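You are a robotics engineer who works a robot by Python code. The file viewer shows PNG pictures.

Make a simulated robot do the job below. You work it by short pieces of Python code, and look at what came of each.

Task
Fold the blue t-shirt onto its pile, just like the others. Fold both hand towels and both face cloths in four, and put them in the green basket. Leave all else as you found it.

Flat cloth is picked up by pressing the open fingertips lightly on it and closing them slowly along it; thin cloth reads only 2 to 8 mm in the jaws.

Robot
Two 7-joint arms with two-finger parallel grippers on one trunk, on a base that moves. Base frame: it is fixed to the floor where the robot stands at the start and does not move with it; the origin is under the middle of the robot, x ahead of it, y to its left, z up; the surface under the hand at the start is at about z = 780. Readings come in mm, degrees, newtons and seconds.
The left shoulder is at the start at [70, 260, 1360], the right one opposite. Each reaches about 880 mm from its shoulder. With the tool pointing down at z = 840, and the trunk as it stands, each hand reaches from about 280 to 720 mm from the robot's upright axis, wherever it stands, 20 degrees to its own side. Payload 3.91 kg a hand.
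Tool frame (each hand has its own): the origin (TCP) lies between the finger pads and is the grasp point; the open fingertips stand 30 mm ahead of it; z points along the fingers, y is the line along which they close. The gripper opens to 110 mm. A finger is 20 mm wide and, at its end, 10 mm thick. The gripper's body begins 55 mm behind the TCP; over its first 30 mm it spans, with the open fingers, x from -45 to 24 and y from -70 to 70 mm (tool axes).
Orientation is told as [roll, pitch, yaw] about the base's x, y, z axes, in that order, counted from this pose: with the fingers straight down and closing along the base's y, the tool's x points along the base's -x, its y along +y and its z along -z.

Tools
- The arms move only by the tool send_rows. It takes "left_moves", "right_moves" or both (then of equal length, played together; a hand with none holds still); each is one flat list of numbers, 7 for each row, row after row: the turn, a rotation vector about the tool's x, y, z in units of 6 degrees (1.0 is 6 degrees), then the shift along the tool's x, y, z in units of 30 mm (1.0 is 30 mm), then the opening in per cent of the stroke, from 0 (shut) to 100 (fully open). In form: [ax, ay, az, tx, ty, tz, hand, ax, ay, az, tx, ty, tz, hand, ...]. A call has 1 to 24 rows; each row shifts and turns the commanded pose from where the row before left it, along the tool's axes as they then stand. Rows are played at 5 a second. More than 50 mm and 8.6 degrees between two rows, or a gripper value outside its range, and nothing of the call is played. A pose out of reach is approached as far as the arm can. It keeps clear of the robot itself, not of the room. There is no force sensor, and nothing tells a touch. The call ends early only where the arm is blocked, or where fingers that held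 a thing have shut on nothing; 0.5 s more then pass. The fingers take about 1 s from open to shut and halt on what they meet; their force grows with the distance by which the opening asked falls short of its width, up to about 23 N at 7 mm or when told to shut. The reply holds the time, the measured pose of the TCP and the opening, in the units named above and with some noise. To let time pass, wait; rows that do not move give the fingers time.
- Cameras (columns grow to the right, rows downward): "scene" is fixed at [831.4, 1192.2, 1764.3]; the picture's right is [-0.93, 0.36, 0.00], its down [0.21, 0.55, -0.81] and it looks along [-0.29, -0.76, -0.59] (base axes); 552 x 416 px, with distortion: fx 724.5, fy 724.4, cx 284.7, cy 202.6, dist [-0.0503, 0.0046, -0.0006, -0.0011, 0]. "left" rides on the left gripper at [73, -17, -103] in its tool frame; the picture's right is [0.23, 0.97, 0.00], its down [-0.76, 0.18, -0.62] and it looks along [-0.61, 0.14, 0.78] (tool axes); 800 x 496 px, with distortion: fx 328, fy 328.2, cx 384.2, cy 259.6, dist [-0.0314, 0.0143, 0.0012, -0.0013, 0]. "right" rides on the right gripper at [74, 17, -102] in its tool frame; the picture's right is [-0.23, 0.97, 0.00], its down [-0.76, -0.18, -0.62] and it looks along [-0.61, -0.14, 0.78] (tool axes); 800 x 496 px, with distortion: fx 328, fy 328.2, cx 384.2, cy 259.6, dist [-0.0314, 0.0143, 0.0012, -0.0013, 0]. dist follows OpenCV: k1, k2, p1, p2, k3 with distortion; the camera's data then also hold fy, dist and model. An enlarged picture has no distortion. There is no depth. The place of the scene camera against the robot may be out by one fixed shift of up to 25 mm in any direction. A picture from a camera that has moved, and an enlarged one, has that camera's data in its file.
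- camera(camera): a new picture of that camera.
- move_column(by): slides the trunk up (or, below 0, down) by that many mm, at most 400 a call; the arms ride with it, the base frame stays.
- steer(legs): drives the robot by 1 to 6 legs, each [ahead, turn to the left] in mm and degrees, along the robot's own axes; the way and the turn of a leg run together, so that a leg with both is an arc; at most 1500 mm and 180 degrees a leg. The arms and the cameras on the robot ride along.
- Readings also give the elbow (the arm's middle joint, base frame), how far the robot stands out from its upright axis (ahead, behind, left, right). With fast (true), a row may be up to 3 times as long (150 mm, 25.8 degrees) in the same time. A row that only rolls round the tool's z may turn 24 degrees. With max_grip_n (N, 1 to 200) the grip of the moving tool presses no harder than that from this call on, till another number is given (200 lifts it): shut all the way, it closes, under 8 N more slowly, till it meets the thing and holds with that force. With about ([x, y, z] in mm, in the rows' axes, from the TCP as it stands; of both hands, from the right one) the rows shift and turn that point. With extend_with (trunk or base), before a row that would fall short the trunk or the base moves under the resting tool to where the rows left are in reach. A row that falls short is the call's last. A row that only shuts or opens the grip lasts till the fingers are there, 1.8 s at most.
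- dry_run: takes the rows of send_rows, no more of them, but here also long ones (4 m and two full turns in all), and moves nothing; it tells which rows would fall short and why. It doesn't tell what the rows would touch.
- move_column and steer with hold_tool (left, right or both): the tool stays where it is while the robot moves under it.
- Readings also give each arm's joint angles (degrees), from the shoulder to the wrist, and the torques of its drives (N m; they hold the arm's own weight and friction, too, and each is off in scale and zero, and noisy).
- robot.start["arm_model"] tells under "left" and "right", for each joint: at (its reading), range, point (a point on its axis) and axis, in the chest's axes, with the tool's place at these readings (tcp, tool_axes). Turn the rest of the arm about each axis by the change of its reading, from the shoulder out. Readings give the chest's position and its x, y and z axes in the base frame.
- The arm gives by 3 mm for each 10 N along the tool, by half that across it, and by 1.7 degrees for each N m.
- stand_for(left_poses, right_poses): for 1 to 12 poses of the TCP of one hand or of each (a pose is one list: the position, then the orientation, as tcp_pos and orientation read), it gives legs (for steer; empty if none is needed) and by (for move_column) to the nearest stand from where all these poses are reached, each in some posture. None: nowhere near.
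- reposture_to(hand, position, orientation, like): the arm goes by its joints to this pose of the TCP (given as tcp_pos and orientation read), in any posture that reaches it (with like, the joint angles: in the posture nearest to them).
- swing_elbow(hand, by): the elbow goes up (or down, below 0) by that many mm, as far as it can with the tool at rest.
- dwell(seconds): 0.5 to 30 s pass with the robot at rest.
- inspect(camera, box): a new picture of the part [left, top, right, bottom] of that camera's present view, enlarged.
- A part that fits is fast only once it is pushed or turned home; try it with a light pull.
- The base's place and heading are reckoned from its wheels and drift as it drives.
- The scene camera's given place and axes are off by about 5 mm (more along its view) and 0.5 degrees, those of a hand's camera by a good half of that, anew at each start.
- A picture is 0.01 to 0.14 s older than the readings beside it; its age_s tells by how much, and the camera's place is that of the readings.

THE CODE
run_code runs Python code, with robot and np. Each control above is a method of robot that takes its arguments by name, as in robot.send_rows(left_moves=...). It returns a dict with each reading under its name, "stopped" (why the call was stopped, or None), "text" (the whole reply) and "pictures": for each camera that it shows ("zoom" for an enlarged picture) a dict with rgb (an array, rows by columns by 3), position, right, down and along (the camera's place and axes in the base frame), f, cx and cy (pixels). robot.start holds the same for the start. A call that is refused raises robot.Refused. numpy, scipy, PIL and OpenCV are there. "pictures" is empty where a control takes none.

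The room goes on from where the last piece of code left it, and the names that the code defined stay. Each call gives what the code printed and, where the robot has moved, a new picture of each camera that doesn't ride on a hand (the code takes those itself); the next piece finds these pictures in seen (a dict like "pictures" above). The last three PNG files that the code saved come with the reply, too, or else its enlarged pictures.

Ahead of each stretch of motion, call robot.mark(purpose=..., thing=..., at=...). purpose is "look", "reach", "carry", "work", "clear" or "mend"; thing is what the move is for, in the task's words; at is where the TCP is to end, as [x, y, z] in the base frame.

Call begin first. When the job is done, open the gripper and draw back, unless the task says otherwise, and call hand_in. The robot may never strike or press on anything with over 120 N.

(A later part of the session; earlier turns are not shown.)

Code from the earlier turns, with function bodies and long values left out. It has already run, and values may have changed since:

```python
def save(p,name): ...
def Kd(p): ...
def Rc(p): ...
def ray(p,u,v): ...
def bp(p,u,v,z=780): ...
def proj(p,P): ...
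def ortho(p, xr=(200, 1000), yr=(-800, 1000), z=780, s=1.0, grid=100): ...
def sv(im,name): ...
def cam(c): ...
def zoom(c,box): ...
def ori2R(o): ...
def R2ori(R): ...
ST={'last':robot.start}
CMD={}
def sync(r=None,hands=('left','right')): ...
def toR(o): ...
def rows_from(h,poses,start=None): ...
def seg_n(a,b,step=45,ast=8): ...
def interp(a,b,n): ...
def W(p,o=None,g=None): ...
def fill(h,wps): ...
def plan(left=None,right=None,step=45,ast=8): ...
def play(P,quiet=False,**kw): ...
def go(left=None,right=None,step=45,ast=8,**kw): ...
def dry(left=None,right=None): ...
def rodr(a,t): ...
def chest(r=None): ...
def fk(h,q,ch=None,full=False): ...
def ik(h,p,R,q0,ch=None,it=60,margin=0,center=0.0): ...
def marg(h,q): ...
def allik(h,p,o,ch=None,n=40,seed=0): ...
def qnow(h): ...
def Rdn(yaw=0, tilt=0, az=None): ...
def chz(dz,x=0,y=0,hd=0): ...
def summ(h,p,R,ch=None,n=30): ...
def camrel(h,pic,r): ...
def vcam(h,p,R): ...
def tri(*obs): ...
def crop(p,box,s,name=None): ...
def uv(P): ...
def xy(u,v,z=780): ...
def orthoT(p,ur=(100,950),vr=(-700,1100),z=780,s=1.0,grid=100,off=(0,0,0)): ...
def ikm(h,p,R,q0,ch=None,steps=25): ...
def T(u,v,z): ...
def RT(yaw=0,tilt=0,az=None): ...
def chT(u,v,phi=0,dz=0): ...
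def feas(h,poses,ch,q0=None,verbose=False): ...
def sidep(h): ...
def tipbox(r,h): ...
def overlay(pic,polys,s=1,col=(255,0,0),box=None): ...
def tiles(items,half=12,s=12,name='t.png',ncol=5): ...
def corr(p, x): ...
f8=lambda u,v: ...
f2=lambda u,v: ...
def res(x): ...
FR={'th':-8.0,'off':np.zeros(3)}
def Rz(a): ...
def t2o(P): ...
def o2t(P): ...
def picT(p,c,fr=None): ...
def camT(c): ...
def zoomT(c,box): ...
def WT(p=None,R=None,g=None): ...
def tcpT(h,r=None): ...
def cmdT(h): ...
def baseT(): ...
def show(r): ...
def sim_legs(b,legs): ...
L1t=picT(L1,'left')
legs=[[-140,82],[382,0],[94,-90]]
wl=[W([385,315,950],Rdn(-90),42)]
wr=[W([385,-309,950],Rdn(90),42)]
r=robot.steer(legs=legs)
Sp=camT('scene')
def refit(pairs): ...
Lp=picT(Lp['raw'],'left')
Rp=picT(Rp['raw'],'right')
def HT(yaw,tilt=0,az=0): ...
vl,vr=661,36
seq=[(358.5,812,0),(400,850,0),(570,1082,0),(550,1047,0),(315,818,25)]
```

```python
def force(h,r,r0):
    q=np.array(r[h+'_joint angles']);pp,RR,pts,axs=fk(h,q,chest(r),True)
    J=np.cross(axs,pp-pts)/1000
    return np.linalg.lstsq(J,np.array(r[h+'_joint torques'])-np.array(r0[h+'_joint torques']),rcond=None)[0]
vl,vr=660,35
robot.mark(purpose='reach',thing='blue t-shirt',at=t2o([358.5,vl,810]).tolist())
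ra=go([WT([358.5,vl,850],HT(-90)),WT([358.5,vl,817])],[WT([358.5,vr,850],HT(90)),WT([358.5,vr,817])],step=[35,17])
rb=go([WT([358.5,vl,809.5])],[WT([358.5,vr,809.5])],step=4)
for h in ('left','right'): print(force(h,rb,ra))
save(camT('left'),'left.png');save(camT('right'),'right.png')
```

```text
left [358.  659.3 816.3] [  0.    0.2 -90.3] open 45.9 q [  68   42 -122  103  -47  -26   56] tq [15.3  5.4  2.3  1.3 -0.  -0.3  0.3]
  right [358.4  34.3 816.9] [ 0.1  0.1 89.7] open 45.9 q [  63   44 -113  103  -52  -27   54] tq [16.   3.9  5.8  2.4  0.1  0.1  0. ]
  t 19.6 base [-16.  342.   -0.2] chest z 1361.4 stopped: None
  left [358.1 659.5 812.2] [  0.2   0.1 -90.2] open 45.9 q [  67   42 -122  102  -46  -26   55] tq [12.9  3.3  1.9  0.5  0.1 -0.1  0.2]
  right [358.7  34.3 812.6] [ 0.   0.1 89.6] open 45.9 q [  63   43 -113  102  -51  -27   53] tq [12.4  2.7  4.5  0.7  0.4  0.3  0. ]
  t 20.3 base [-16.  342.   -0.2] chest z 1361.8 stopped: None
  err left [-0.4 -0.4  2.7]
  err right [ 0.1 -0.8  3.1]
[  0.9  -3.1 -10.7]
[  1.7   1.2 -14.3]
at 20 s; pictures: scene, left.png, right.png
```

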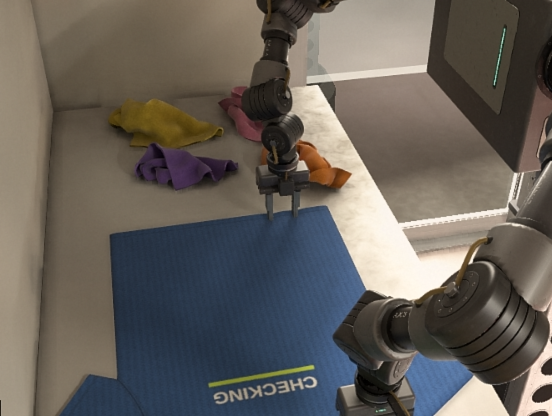

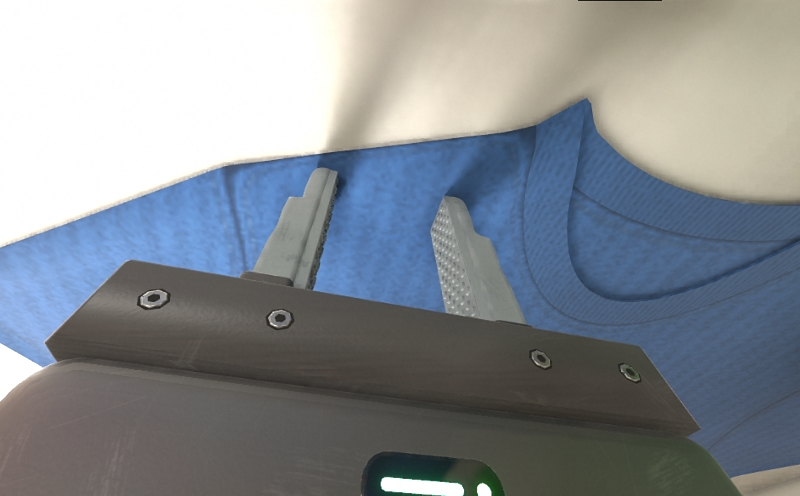

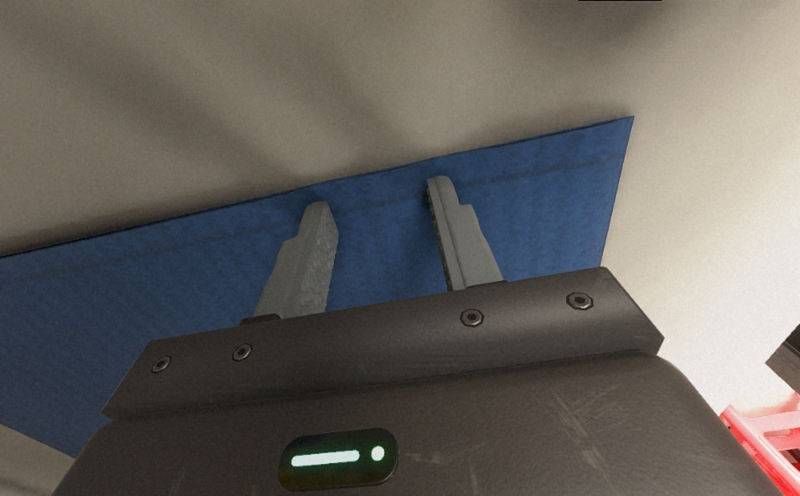

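```python
def hold(h,n,g=None):
    p,R,g0=CMD[h];g=g0 if g is None else g
    return [[p.copy(),R.copy(),g0+(g-g0)*k/n] for k in range(1,n+1)]
def closeslow(hs,n=6,dz=0):
    P={}
    for h in hs:
        p,R,g0=CMD[h]
        P[h]=[[p+np.array([0,0,dz*k/n]),R.copy(),g0*(1-k/n)] for k in range(1,n+1)]
        P[h].append(list(P[h][-1]))
    return play(P)
robot.mark(purpose='work',thing='blue t-shirt',at=t2o([358.5,vl,811]).tolist())
r=closeslow(('left','right'),6,dz=1)
save(camT('left'),'left.png');save(camT('right'),'right.png')
```

```text
left [358.5 659.  812.4] [  0.2   0.  -90.2] open 3.7 q [  67   42 -122  103  -46  -26   55] tq [13.4  5.2  1.5  0.5 -0.3 -0.2  0.2]
  right [358.1  35.  812.6] [-0.1  0.  90.1] open 4.4 q [  63   43 -113  102  -51  -27   53] tq [14.7  3.4  5.1  0.3  0.2 -0.1 -0. ]
  t 24.8 base [-16.  342.   -0.2] chest z 1361.4 stopped: None
at 25 s; pictures: scene, left.png, right.png
```

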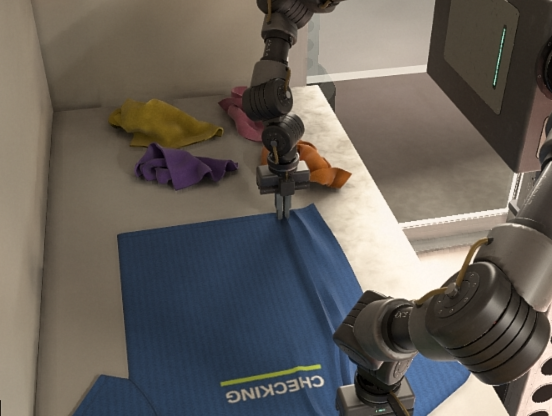

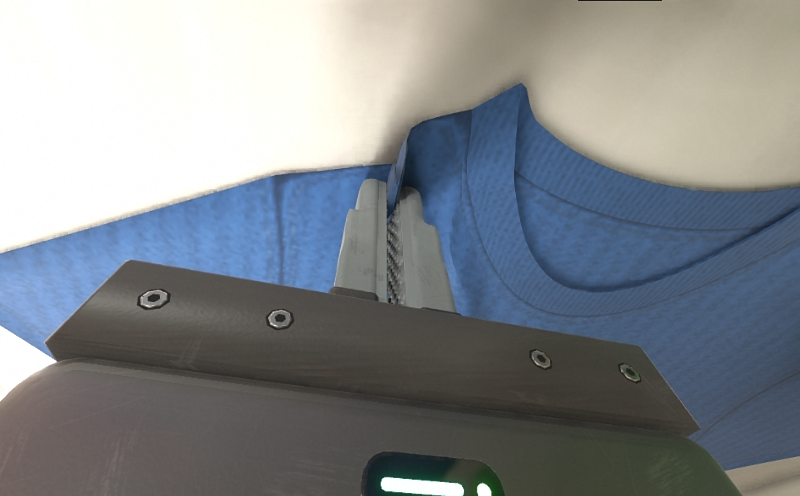

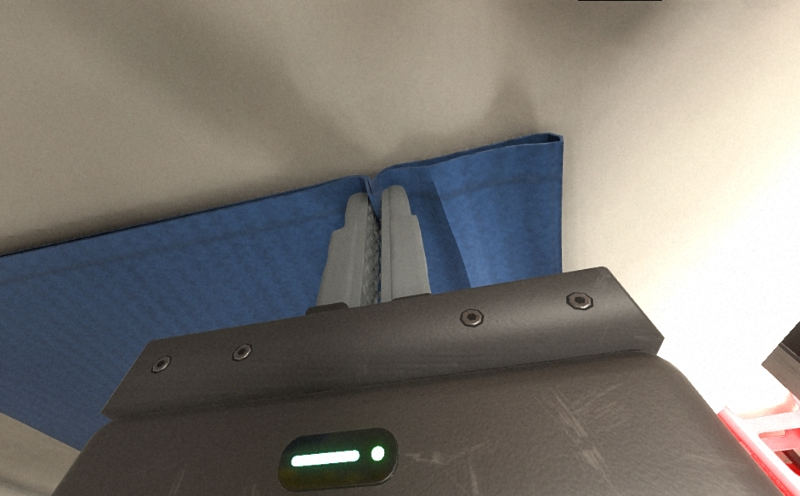

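```python
save(zoomT('right',[300,130,460,230]),'z1.png')
def both(seq,vl,vr,step=30,**kw):
    return go([WT([s[0],vl,s[1]],HT(-90,s[2]),*s[3:]) for s in seq],[WT([s[0],vr,s[1]],HT(90,s[2]),*s[3:]) for s in seq],step=step,**kw)
vl,vr=661,33
robot.mark(purpose='work',thing='blue t-shirt',at=t2o([555,vl,1070]).tolist())
r=both([(362,830,0),(385,880,0),(555,1070,0)],vl,vr,step=[15,25,30])
save(camT('left'),'left.png');save(camT('right'),'right.png')
```

```text
left [ 555.6  659.6 1070.2] [  0.1   0.  -90.1] open 3.7 q [ 100   36 -114   88  -72    8   52] tq [20.1  0.1  4.1 -2.2 -0.2 -0.4  0.3]
  right [ 555.3   32.7 1070.6] [-0.1  0.  90.2] open 4.4 q [ 100   35 -114   88  -72    9   52] tq [23.3 -1.2  8.1 -2.  -0.2 -0.1 -0.1]
  t 28.3 base [-16.  342.   -0.2] chest z 1360.5 stopped: None
at 30 s; pictures: scene, z1.png, left.png, right.png
```

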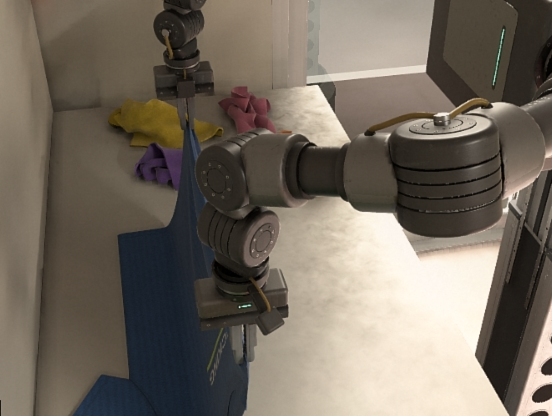

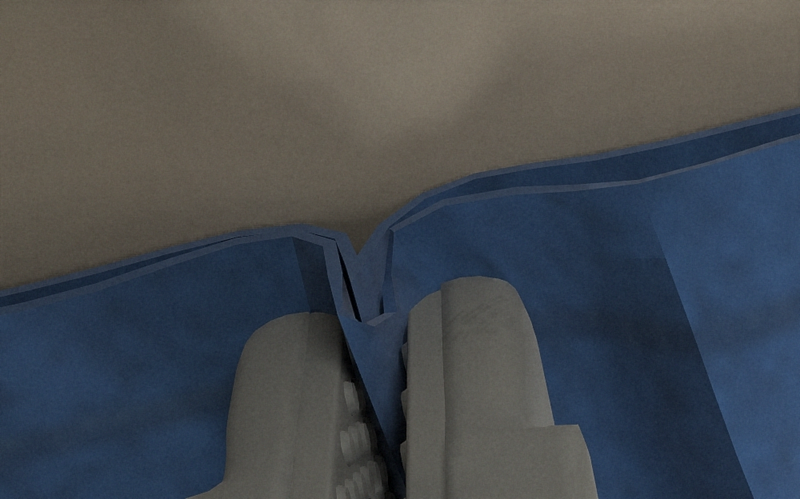

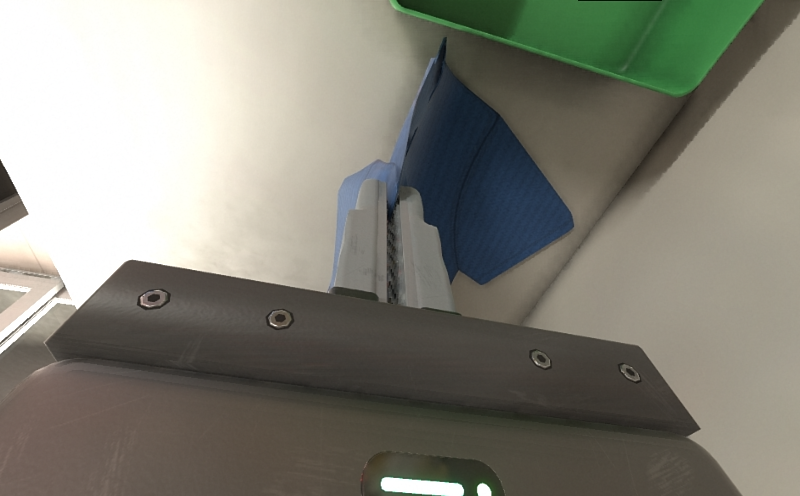

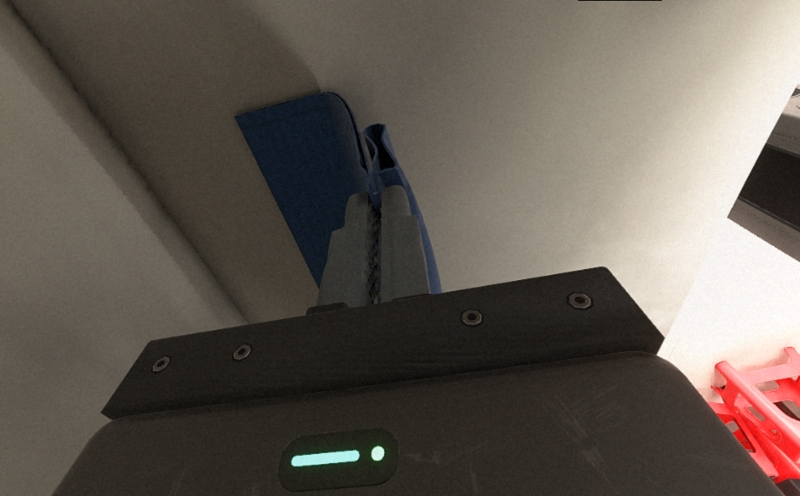

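```python
save(zoomT('scene',[130,280,310,416]),'z1.png');save(zoomT('left',[300,120,460,300]),'z2.png')
Lp=camT('left');Rp=camT('right');Sp=camT('scene')
print(bp(Rp,236,116,783),bp(Sp,118,235,783),bp(Lp,573,229,783),bp(Lp,481,284,783))
```

```text
[723.4  20.2 783. ] [725.8  20.4 783. ] [856.7 544.6 783. ] [772.  415.5 783. ]
at 30 s; pictures: z1.png, z2.png
```

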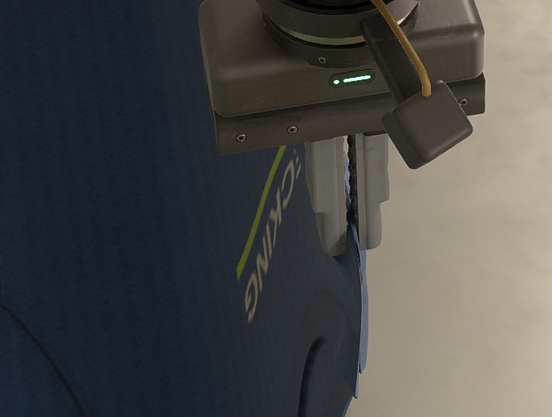

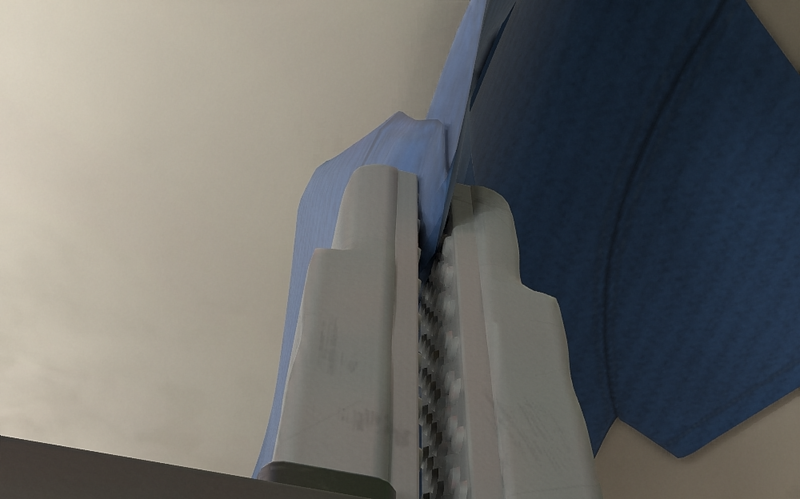

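```python
robot.mark(purpose='work',thing='blue t-shirt',at=t2o([298,vl,821]).tolist())
r=both([(540,1035,0),(430,925,15),(330,832,32),(298,821,35)],vl,vr,step=[25,25,25,16])
Lp=camT('left');Rp=camT('right');save(Lp,'left.png');save(Rp,'right.png')
```

```text
left [298.6 660.5 821.1] [ 34.8  -0.2 -90.1] open 3.7 q [  33   53 -121  117   53  -57  -28] tq [ 7.8 12.2  0.6  3.5  0.8 -0.2  0.3]
  right [298.3  32.6 821.3] [-34.8  -0.2  89.9] open 4.4 q [  34   53 -122  117   52  -57  -27] tq [7.5 8.3 2.1 3.6 1.  0.2 0. ]
  t 34.2 base [-16.  342.   -0.2] chest z 1360.3 stopped: None
at 35 s; pictures: scene, left.png, right.png
```

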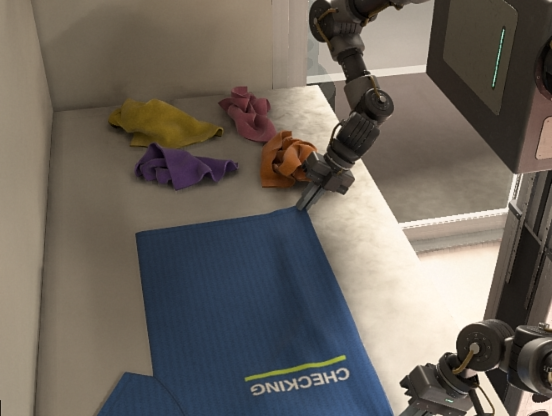

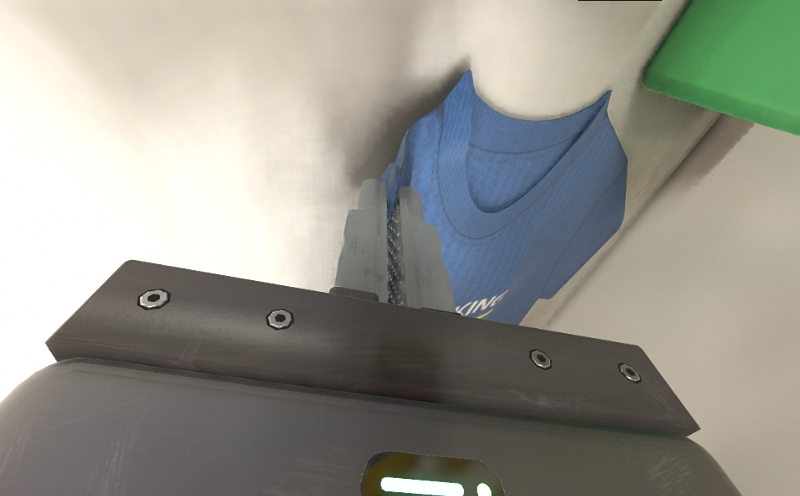

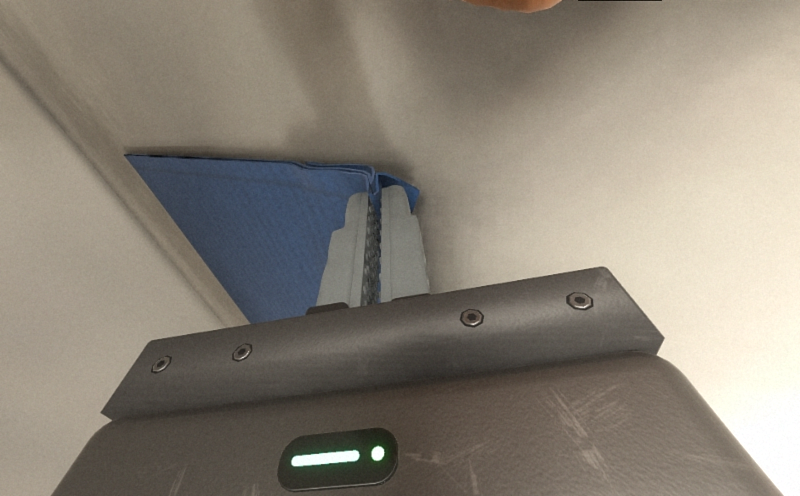

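```python
save(zoomT('right',[260,120,450,240]),'z1.png');save(zoomT('scene',[220,170,350,270]),'z2.png')
print(bp(Rp,296,162,782),bp(Rp,126,154,783))
sv(ortho(camT('scene'),(150,900),(-100,750),784,1.1,50),'o.png')
```

```text
[384.2  17.8 782. ] [669.2  19.4 783. ]
at 35 s; pictures: z1.png, z2.png, o.png
```

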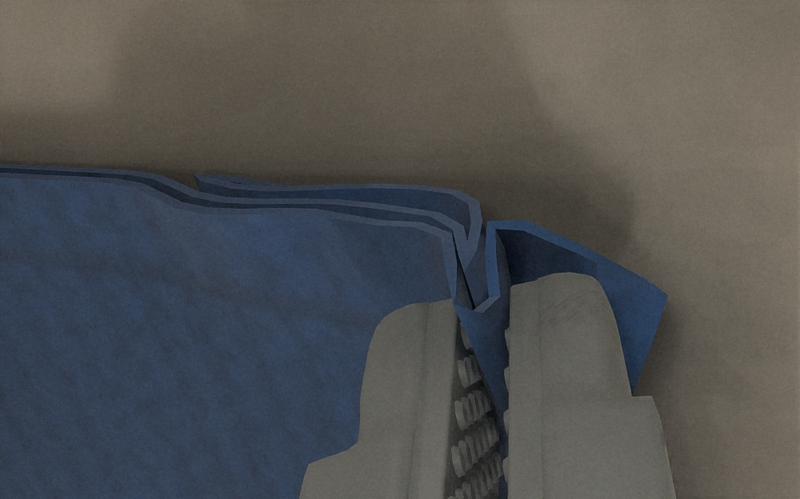

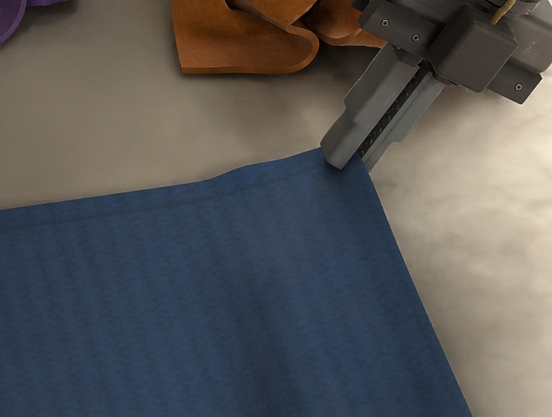

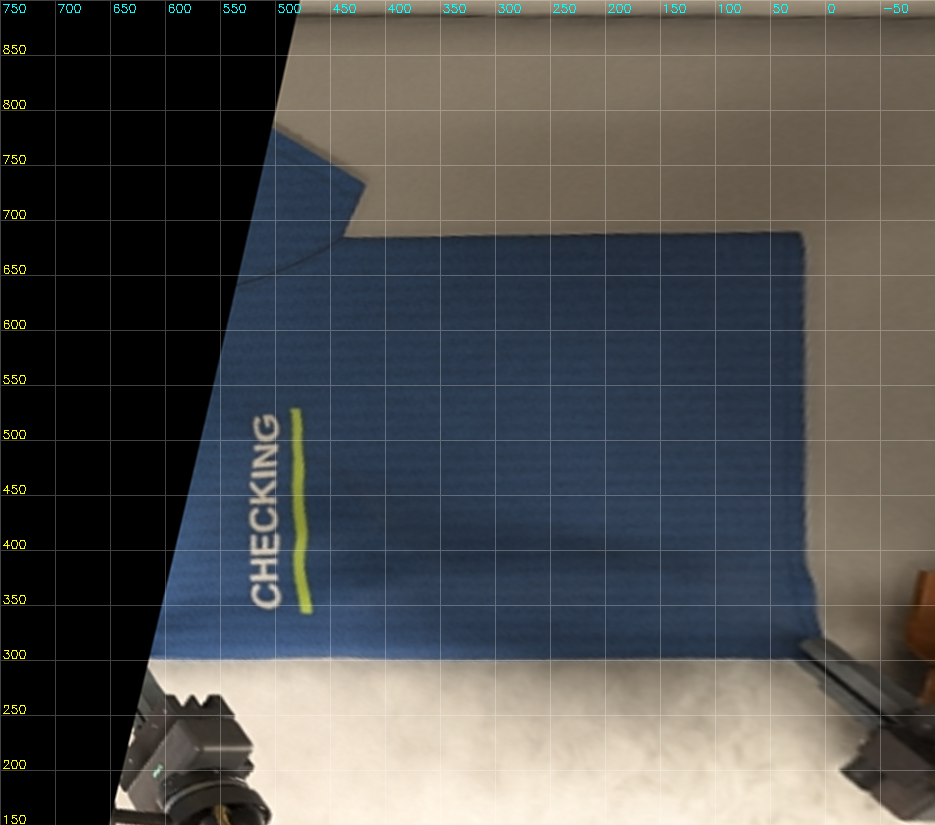

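```python
def bright(p,name,g=0.6):
    im=np.asarray(p['rgb']).astype(float)/255
    sv((255*np.clip(im/np.percentile(im,99.5),0,1)**g).astype('uint8'),name)
z=zoomT('right',[260,120,450,240])
for px in [(197,178),(478,200),(492,225),(530,222),(667,293),(635,392)]: print(px,bp(z,*px,781),bp(z,*px,790))
bright(zoomT('right',[330,145,440,225]),'z1.png',.8);bright(zoomT('left',[340,90,480,220]),'z2.png',.9)
```

```text
(197, 178) [376.9  18.2 781. ] [364.8  13.3 790. ]
(478, 200) [327.   18.7 781. ] [318.9  13.8 790. ]
(492, 225) [325.9  21.9 781. ] [317.9  16.7 790. ]
(530, 222) [320.   21.1 781. ] [312.5  16.  790. ]
(667, 293) [302.9  28.7 781. ] [296.7  23.  790. ]
(635, 392) [310.2  43.2 781. ] [303.4  36.4 790. ]
at 35 s; pictures: z1.png, z2.png
```

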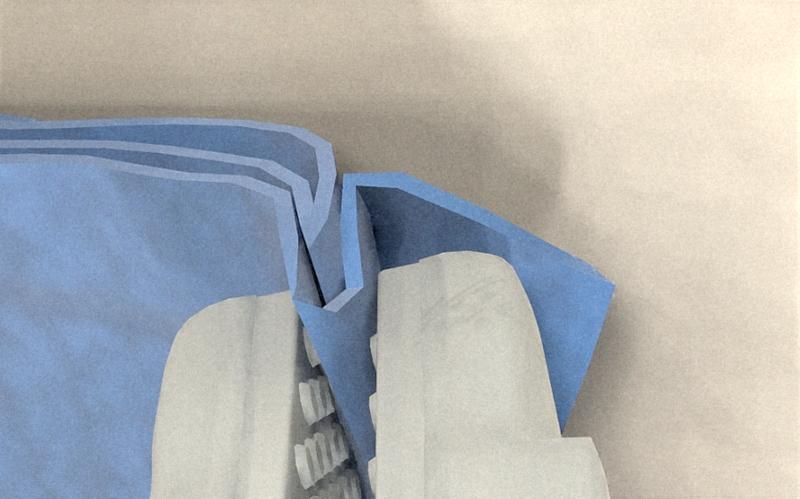

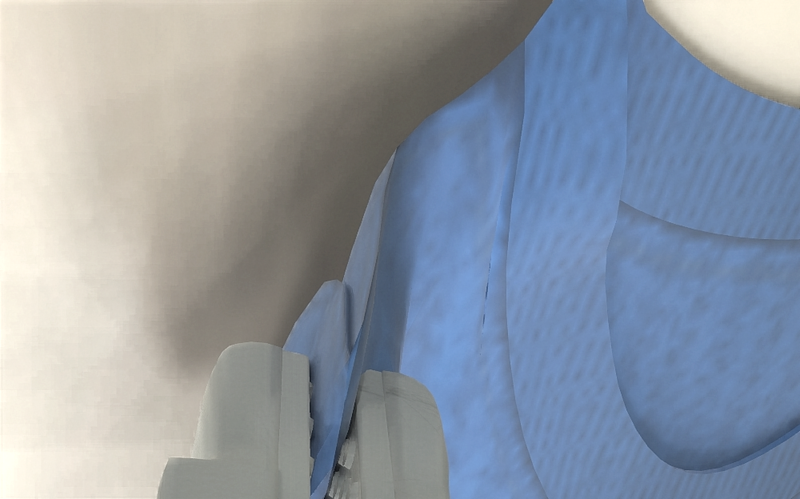

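```python
robot.mark(purpose='clear',thing='blue t-shirt',at=t2o([275,vl,860]).tolist())
r=both([(298,822,35,20),(285,840,35,26),(280,875,28,35)],vl,vr,step=[10,12,20],quiet=True)
robot.mark(purpose='reach',thing='blue t-shirt',at=t2o([575,vl,960]).tolist())
r=both([(330,930,18,42),(450,960,5,42)],vl+5,vr-15,step=40)
Lp=camT('left');Rp=camT('right');Sp=camT('scene');save(Lp,'left.png');save(Rp,'right.png')
sv(np.hstack([ortho(Lp,(200,900),(400,780),785,1.,50),ortho(Rp,(200,900),(-50,250),785,1.,50),ortho(Sp,(200,900),(-50,700),785,1.,50)]),'o.png')
```

```text
left [450.8 664.6 959.9] [  4.9   0.2 -90.3] open 46.6 q [  90   44 -120  110  -59  -15   63] tq [17.2  1.1  3.8 -0.1  0.1 -0.3  0.3]
  right [451.   17.1 960.3] [-5.  -0.2 90.2] open 46.2 q [  90   46 -120  110  -58  -14   60] tq [18.5  0.2  6.8  0.4  0.4 -0.1  0.1]
  t 38.9 base [-15.9 342.   -0.2] chest z 1359.6 stopped: None
at 39 s; pictures: scene, left.png, right.png, o.png
```

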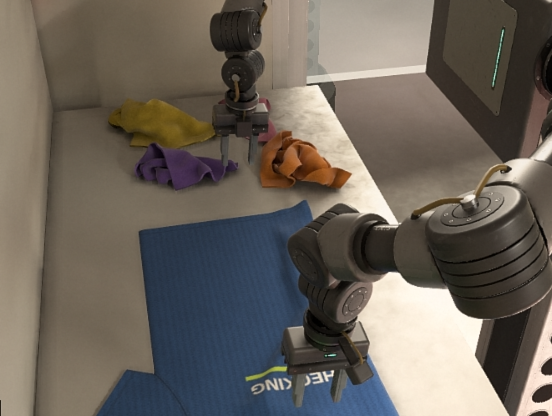

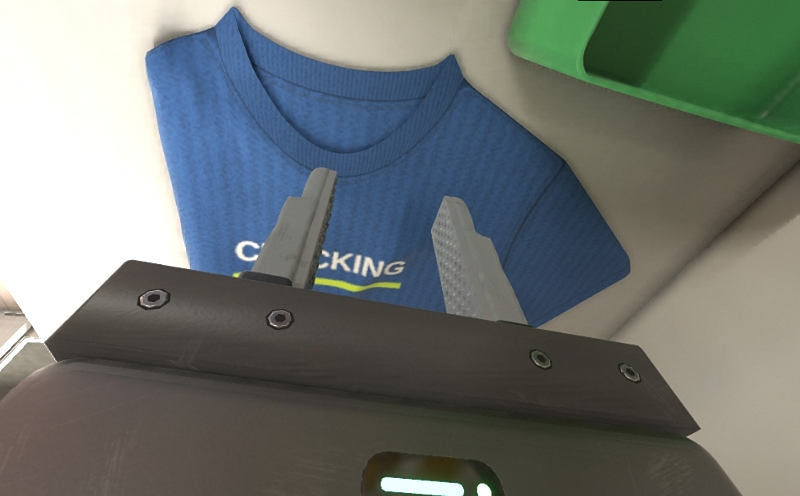

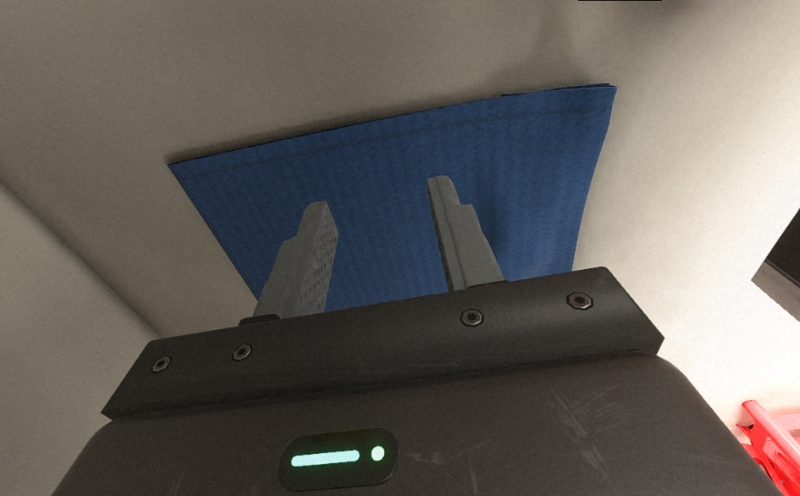

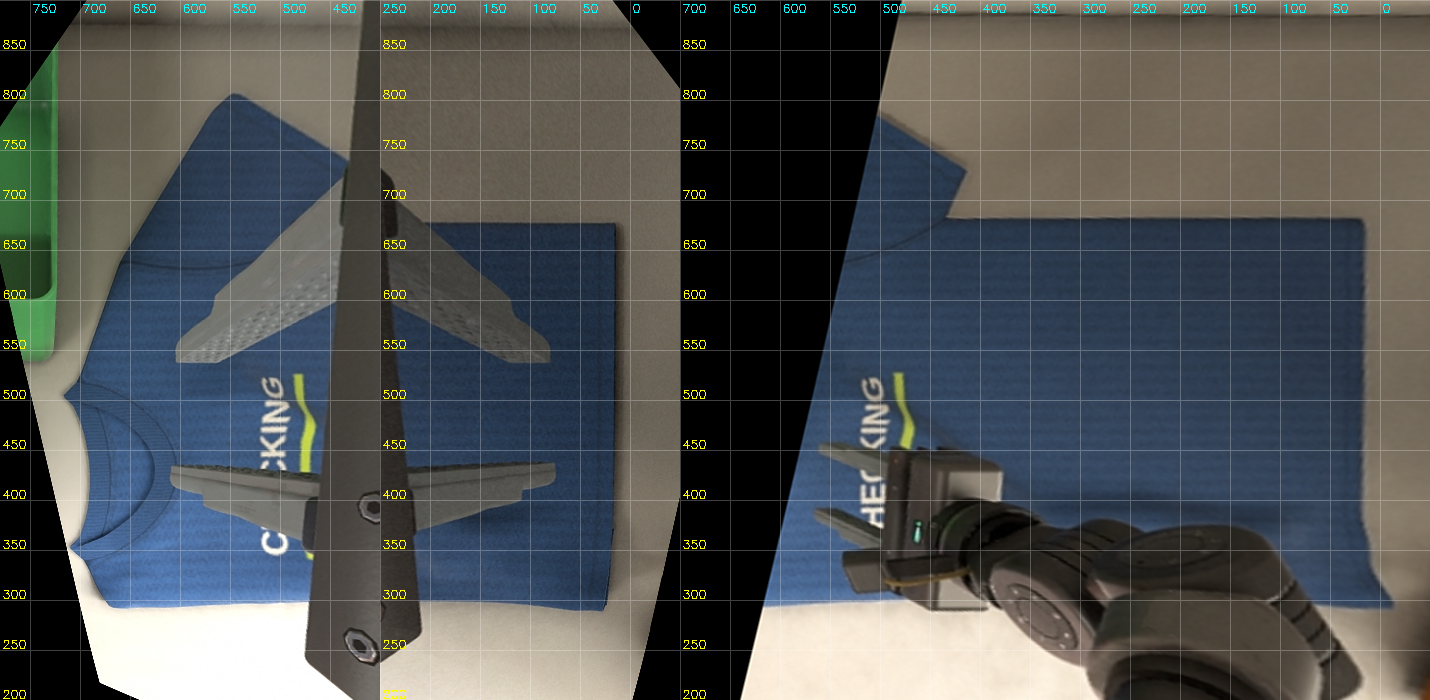

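```python
vl,vr=660,34
def dryboth(seq,vl,vr): return dry([WT([s[0],vl,s[1]],HT(-90,s[2])) for s in seq],[WT([s[0],vr,s[1]],HT(90,s[2])) for s in seq])
for tl_ in (0,-10,-20,-30):
    print(tl_,end=' ');dryboth([(571,810,0),(545,870,0),(335,1050,-12),(352,1028,-12),(578,820,tl_)],vl,vr)
bright(zoomT('right',[470,60,640,170]),'z1.png',.8)
bright(zoomT('left',[130,0,430,300]),'z2.png',.9)
```

```text
0 every row is in reach
-10 every row is in reach
-20 left hand would fall short: row 5 (row 5: joint 3 at its end (1 is at the shoulder); short by 35.0 mm and 1.0 degrees; the last pose is in reach with the trunk moved by -150.0 mm; with extend_with the robot looks for a place from which the rows are in reach)
right hand would fall short: row 5 (row 5: joint 3 at its end (1 is at the shoulder); short by 38.0 mm and 1.0 degrees; the last pose is in reach with the trunk moved by -150.0 mm; with extend_with the robot looks for a place from which the rows are in reach)
-30 left hand would fall short: row 5 (row 5: joint 3 at its end (1 is at the shoulder); short by 71.0 mm and 5.0 degrees; the last pose is in reach with the trunk moved by -100.0 mm; with extend_with the robot looks for a place from which the rows are in reach)
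right hand would fall short: row 5 (row 5: joint 3 at its end (1 is at the shoulder); short by 72.0 mm and 5.0 degrees; the last pose is in reach with the trunk moved by -100.0 mm; with extend_with the robot looks for a place from which the rows are in reach)
at 39 s; pictures: scene, z1.png, z2.png
```

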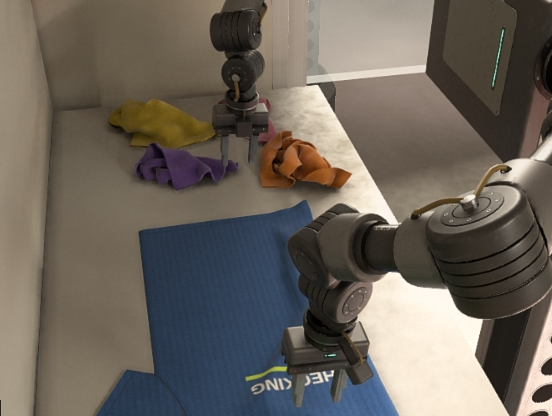

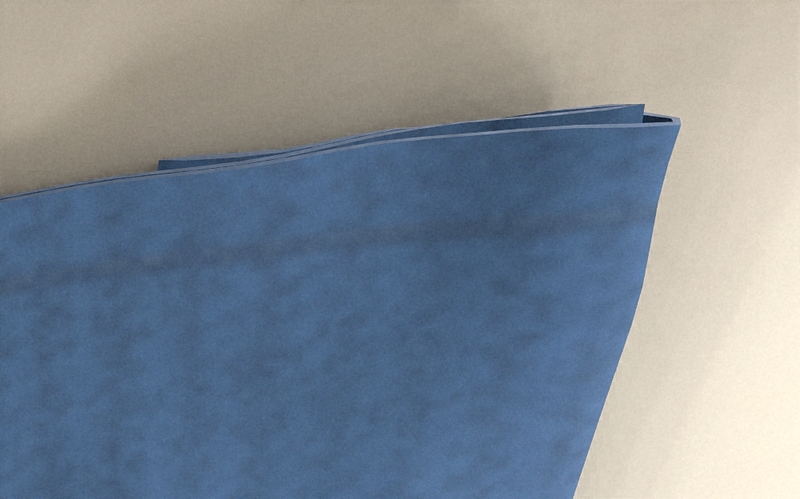

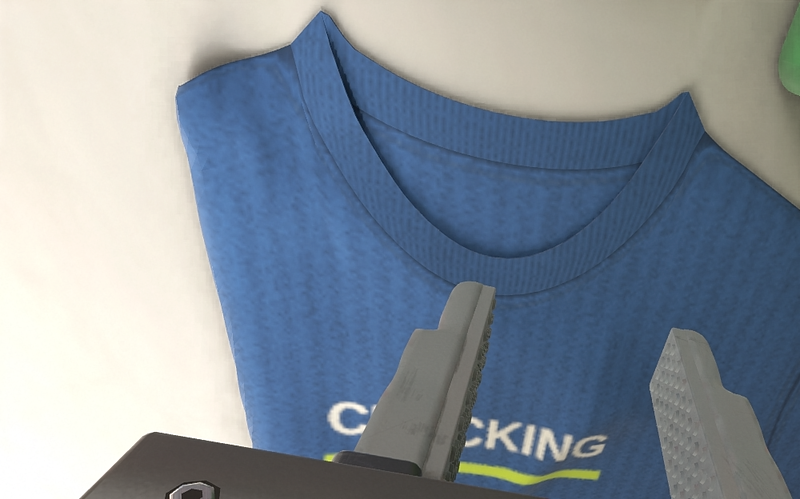

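```python
robot.mark(purpose='reach',thing='blue t-shirt',at=t2o([571,vl,810]).tolist())
r=both([(545,920,0),(571,860,0),(571,820,0),(571,809.5,0)],vl,vr,step=[40,35,20,6])
save(camT('left'),'left0.png')
robot.mark(purpose='work',thing='blue t-shirt',at=t2o([571,vl,811]).tolist())
r=closeslow(('left','right'),4,dz=1)
Lp=camT('left');Rp=camT('right');save(Lp,'left.png');bright(zoomT('right',[300,130,460,230]),'z1.png',.8)
```

```text
left [571.4 659.5 812.2] [  0.    0.  -90.2] open 46.6 q [  71   20 -123   49  -48   10   38] tq [18.5  2.3  1.1 -2.4  0.  -0.3  0.2]
  right [571.4  33.6 812.7] [ 0.   0.  90.1] open 46.2 q [  71   20 -122   48  -49    9   37] tq [20.6  1.1  3.2 -1.8  0.3  0.   0. ]
  t 41.2 base [-16.  342.   -0.2] chest z 1360.8 stopped: None
  err left [ 0.3 -0.5  2.7]
  err right [ 0.3 -0.5  3.2]
  left [570.8 658.7 812.4] [ -0.2   0.1 -90.2] open 4.1 q [  71   20 -123   50  -48   10   39] tq [19.1  2.6  1.4 -2.8 -0.2 -0.3  0.2]
  right [571.7  33.5 812.9] [ 0.1 -0.1 90.1] open 4.4 q [  71   20 -122   48  -49    9   37] tq [21.6  1.9  3.5 -2.5  0.  -0.1 -0. ]
  t 49.1 base [-16.  342.   -0.2] chest z 1360.5 stopped: None
  err right [ 0.6 -0.6  2.4]
at 49 s; pictures: scene, left0.png, left.png, z1.png
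```

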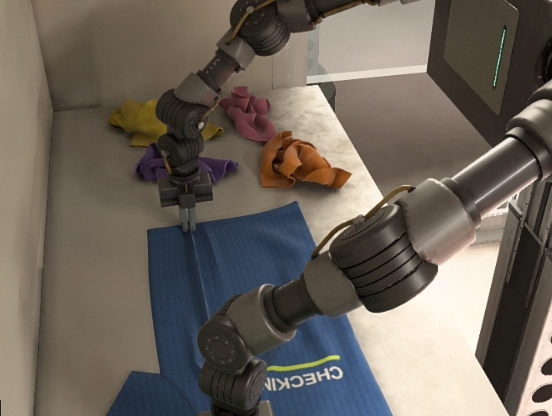

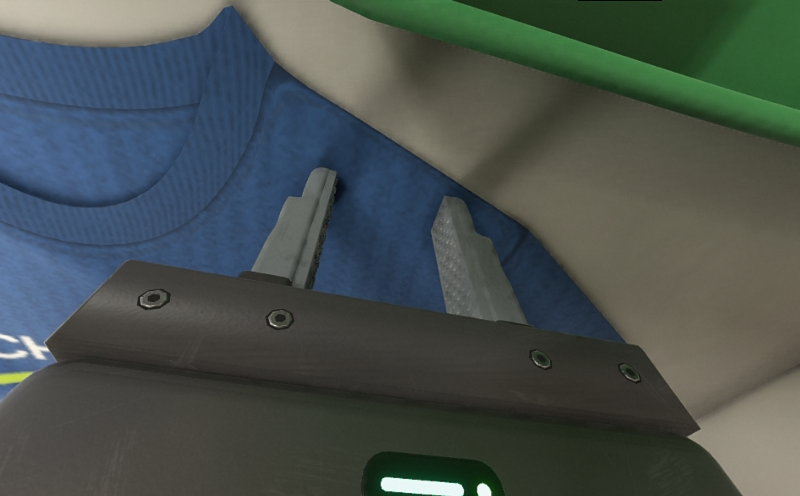

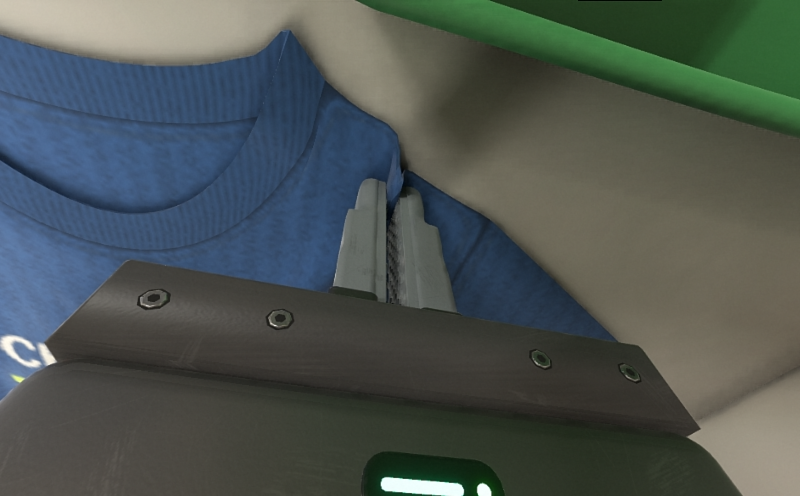

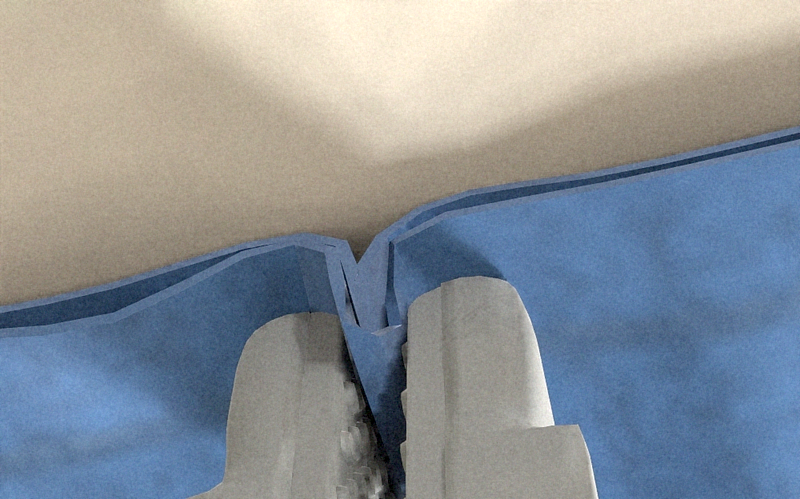

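```python
Sp=camT('scene');print(bp(Sp,298,202,795),bp(Sp,380,416,788),bp(Sp,350,330,788),bp(Sp,148,229,783))
vl,vr=661,32
robot.mark(purpose='work',thing='blue t-shirt',at=t2o([352,vl,1046]).tolist())
r=both([(566,830,0),(535,880,0),(352,1046,-10)],vl,vr,step=[15,25,28])
Lp=camT('left');Rp=camT('right');save(Lp,'left.png');save(Rp,'right.png');bright(zoomT('scene',[200,130,480,416]),'z1.png',.8)
```

```text
[314.9   6.2 795. ] [324.8 613.1 788. ] [315.5 414.1 788. ] [659.7  13.8 783. ]
  left [ 351.6  660.8 1046. ] [ -9.8   0.  -90. ] open 4.1 q [  99   48 -116  128  -73    2   78] tq [15.6 -1.3  3.5 -0.7 -0.3 -0.2  0.3]
  right [ 352.    31.2 1046.4] [ 9.8  0.1 89.8] open 4.4 q [  99   48 -117  128  -72    2   78] tq [17.2 -2.1  6.7 -0.7 -0.1  0.4 -0.1]
  t 52.4 base [-16.  342.   -0.2] chest z 1362.3 stopped: None
at 54 s; pictures: scene, left.png, right.png, z1.png
```

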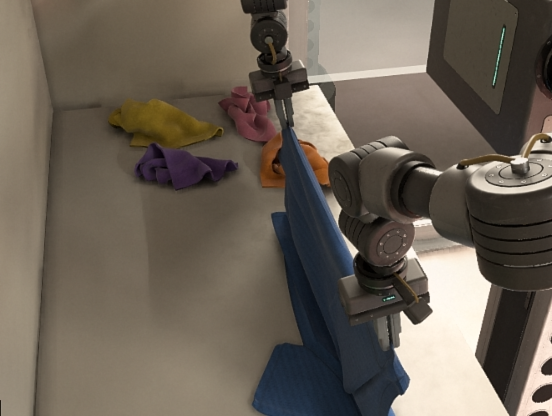

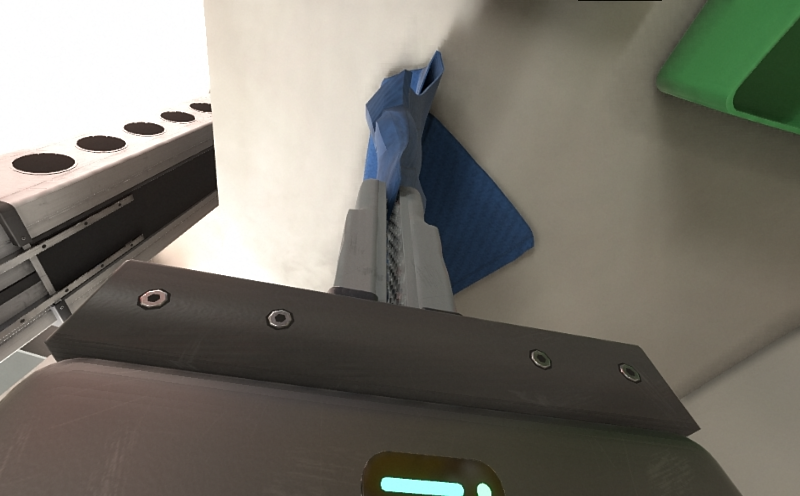

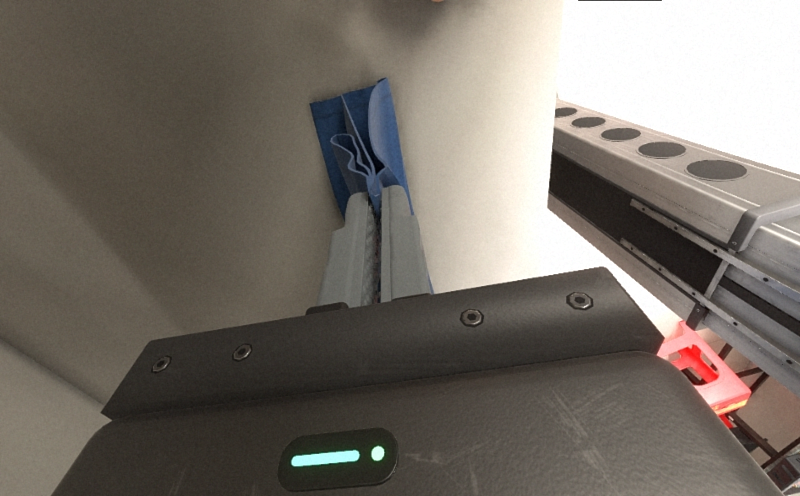

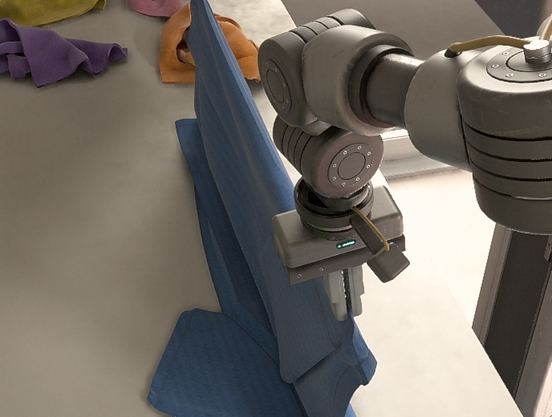

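```python
bright(zoomT('right',[270,60,470,220]),'z1.png',.8);bright(zoomT('left',[320,30,560,220]),'z2.png',.8);bright(zoomT('scene',[240,300,420,416]),'z3.png',.8)
print(bp(Rp,310,103,782),bp(Rp,343,96,783),bp(Rp,385,78,785),bp(Lp,533,240,783),bp(Lp,366,104,785))
```

```text
[380.1  18.4 782. ] [345.6  20.8 783. ] [299.8  15.5 785. ] [523.8 545.2 783. ] [288.9 640.8 785. ]
at 54 s; pictures: z1.png, z2.png, z3.png
```

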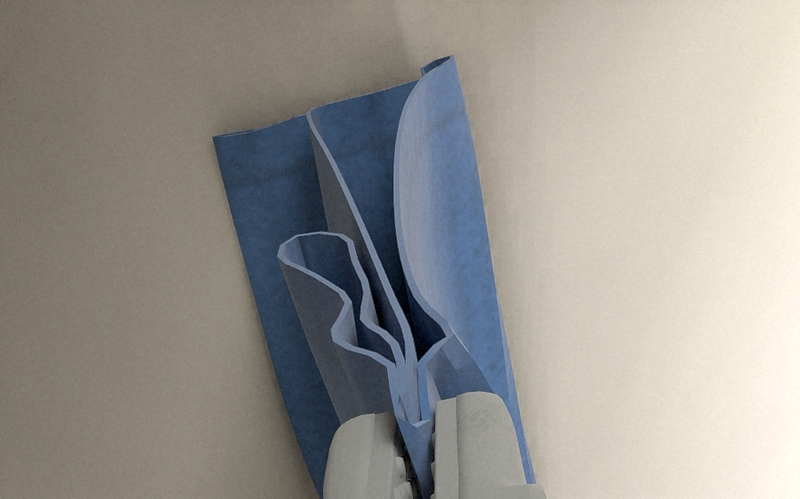

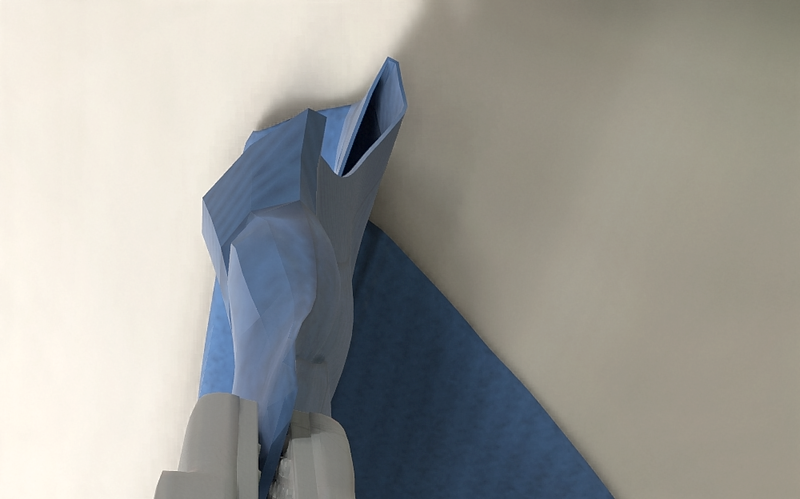

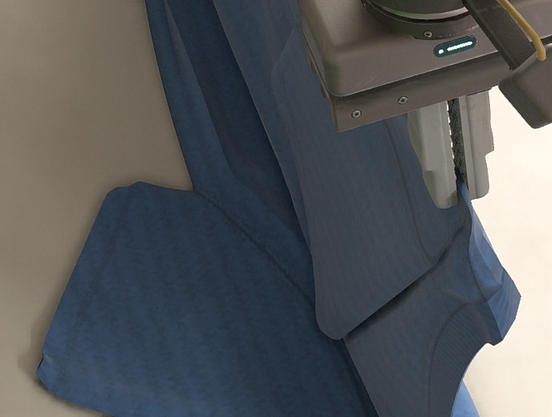

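```python
z=zoomT('scene',[240,300,420,416]);o,d=ray(z,335,338)
for uu in (345,360,375): print(o+d*(uu-o[0])/d[0])
robot.mark(purpose='work',thing='blue t-shirt',at=t2o([560,vl,820]).tolist())
r=both([(347,1030,-10),(450,932,-12),(548,835,-12),(560,820,-12)],vl,vr,step=[17,24,24,12])
Lp=camT('left');Rp=camT('right');save(Lp,'left.png');bright(zoomT('right',[300,60,700,300]),'z1.png',.8)
Sp=camT('scene');sv(ortho(Sp,(200,700),(-50,700),788,1.4,50),'o.png')
```

```text
[345.  516.3 736.4]
[360.  555.7 787.7]
[375. 595. 839.]
  left [560.4 660.5 820.4] [-12.1   0.  -90.1] open 4.1 q [  70   10 -134   29  -56   33   33] tq [21.4  1.1  0.1 -4.9 -0.4 -0.2  0.3]
  right [560.7  32.  820.5] [12.2  0.2 89.7] open 4.4 q [  69    8 -135   26  -56   35   32] tq [25.3  1.4  1.7 -4.  -0.2  0.1  0.1]
  t 58.1 base [-16.  342.   -0.2] chest z 1360.7 stopped: None
at 58 s; pictures: scene, left.png, z1.png, o.png
```

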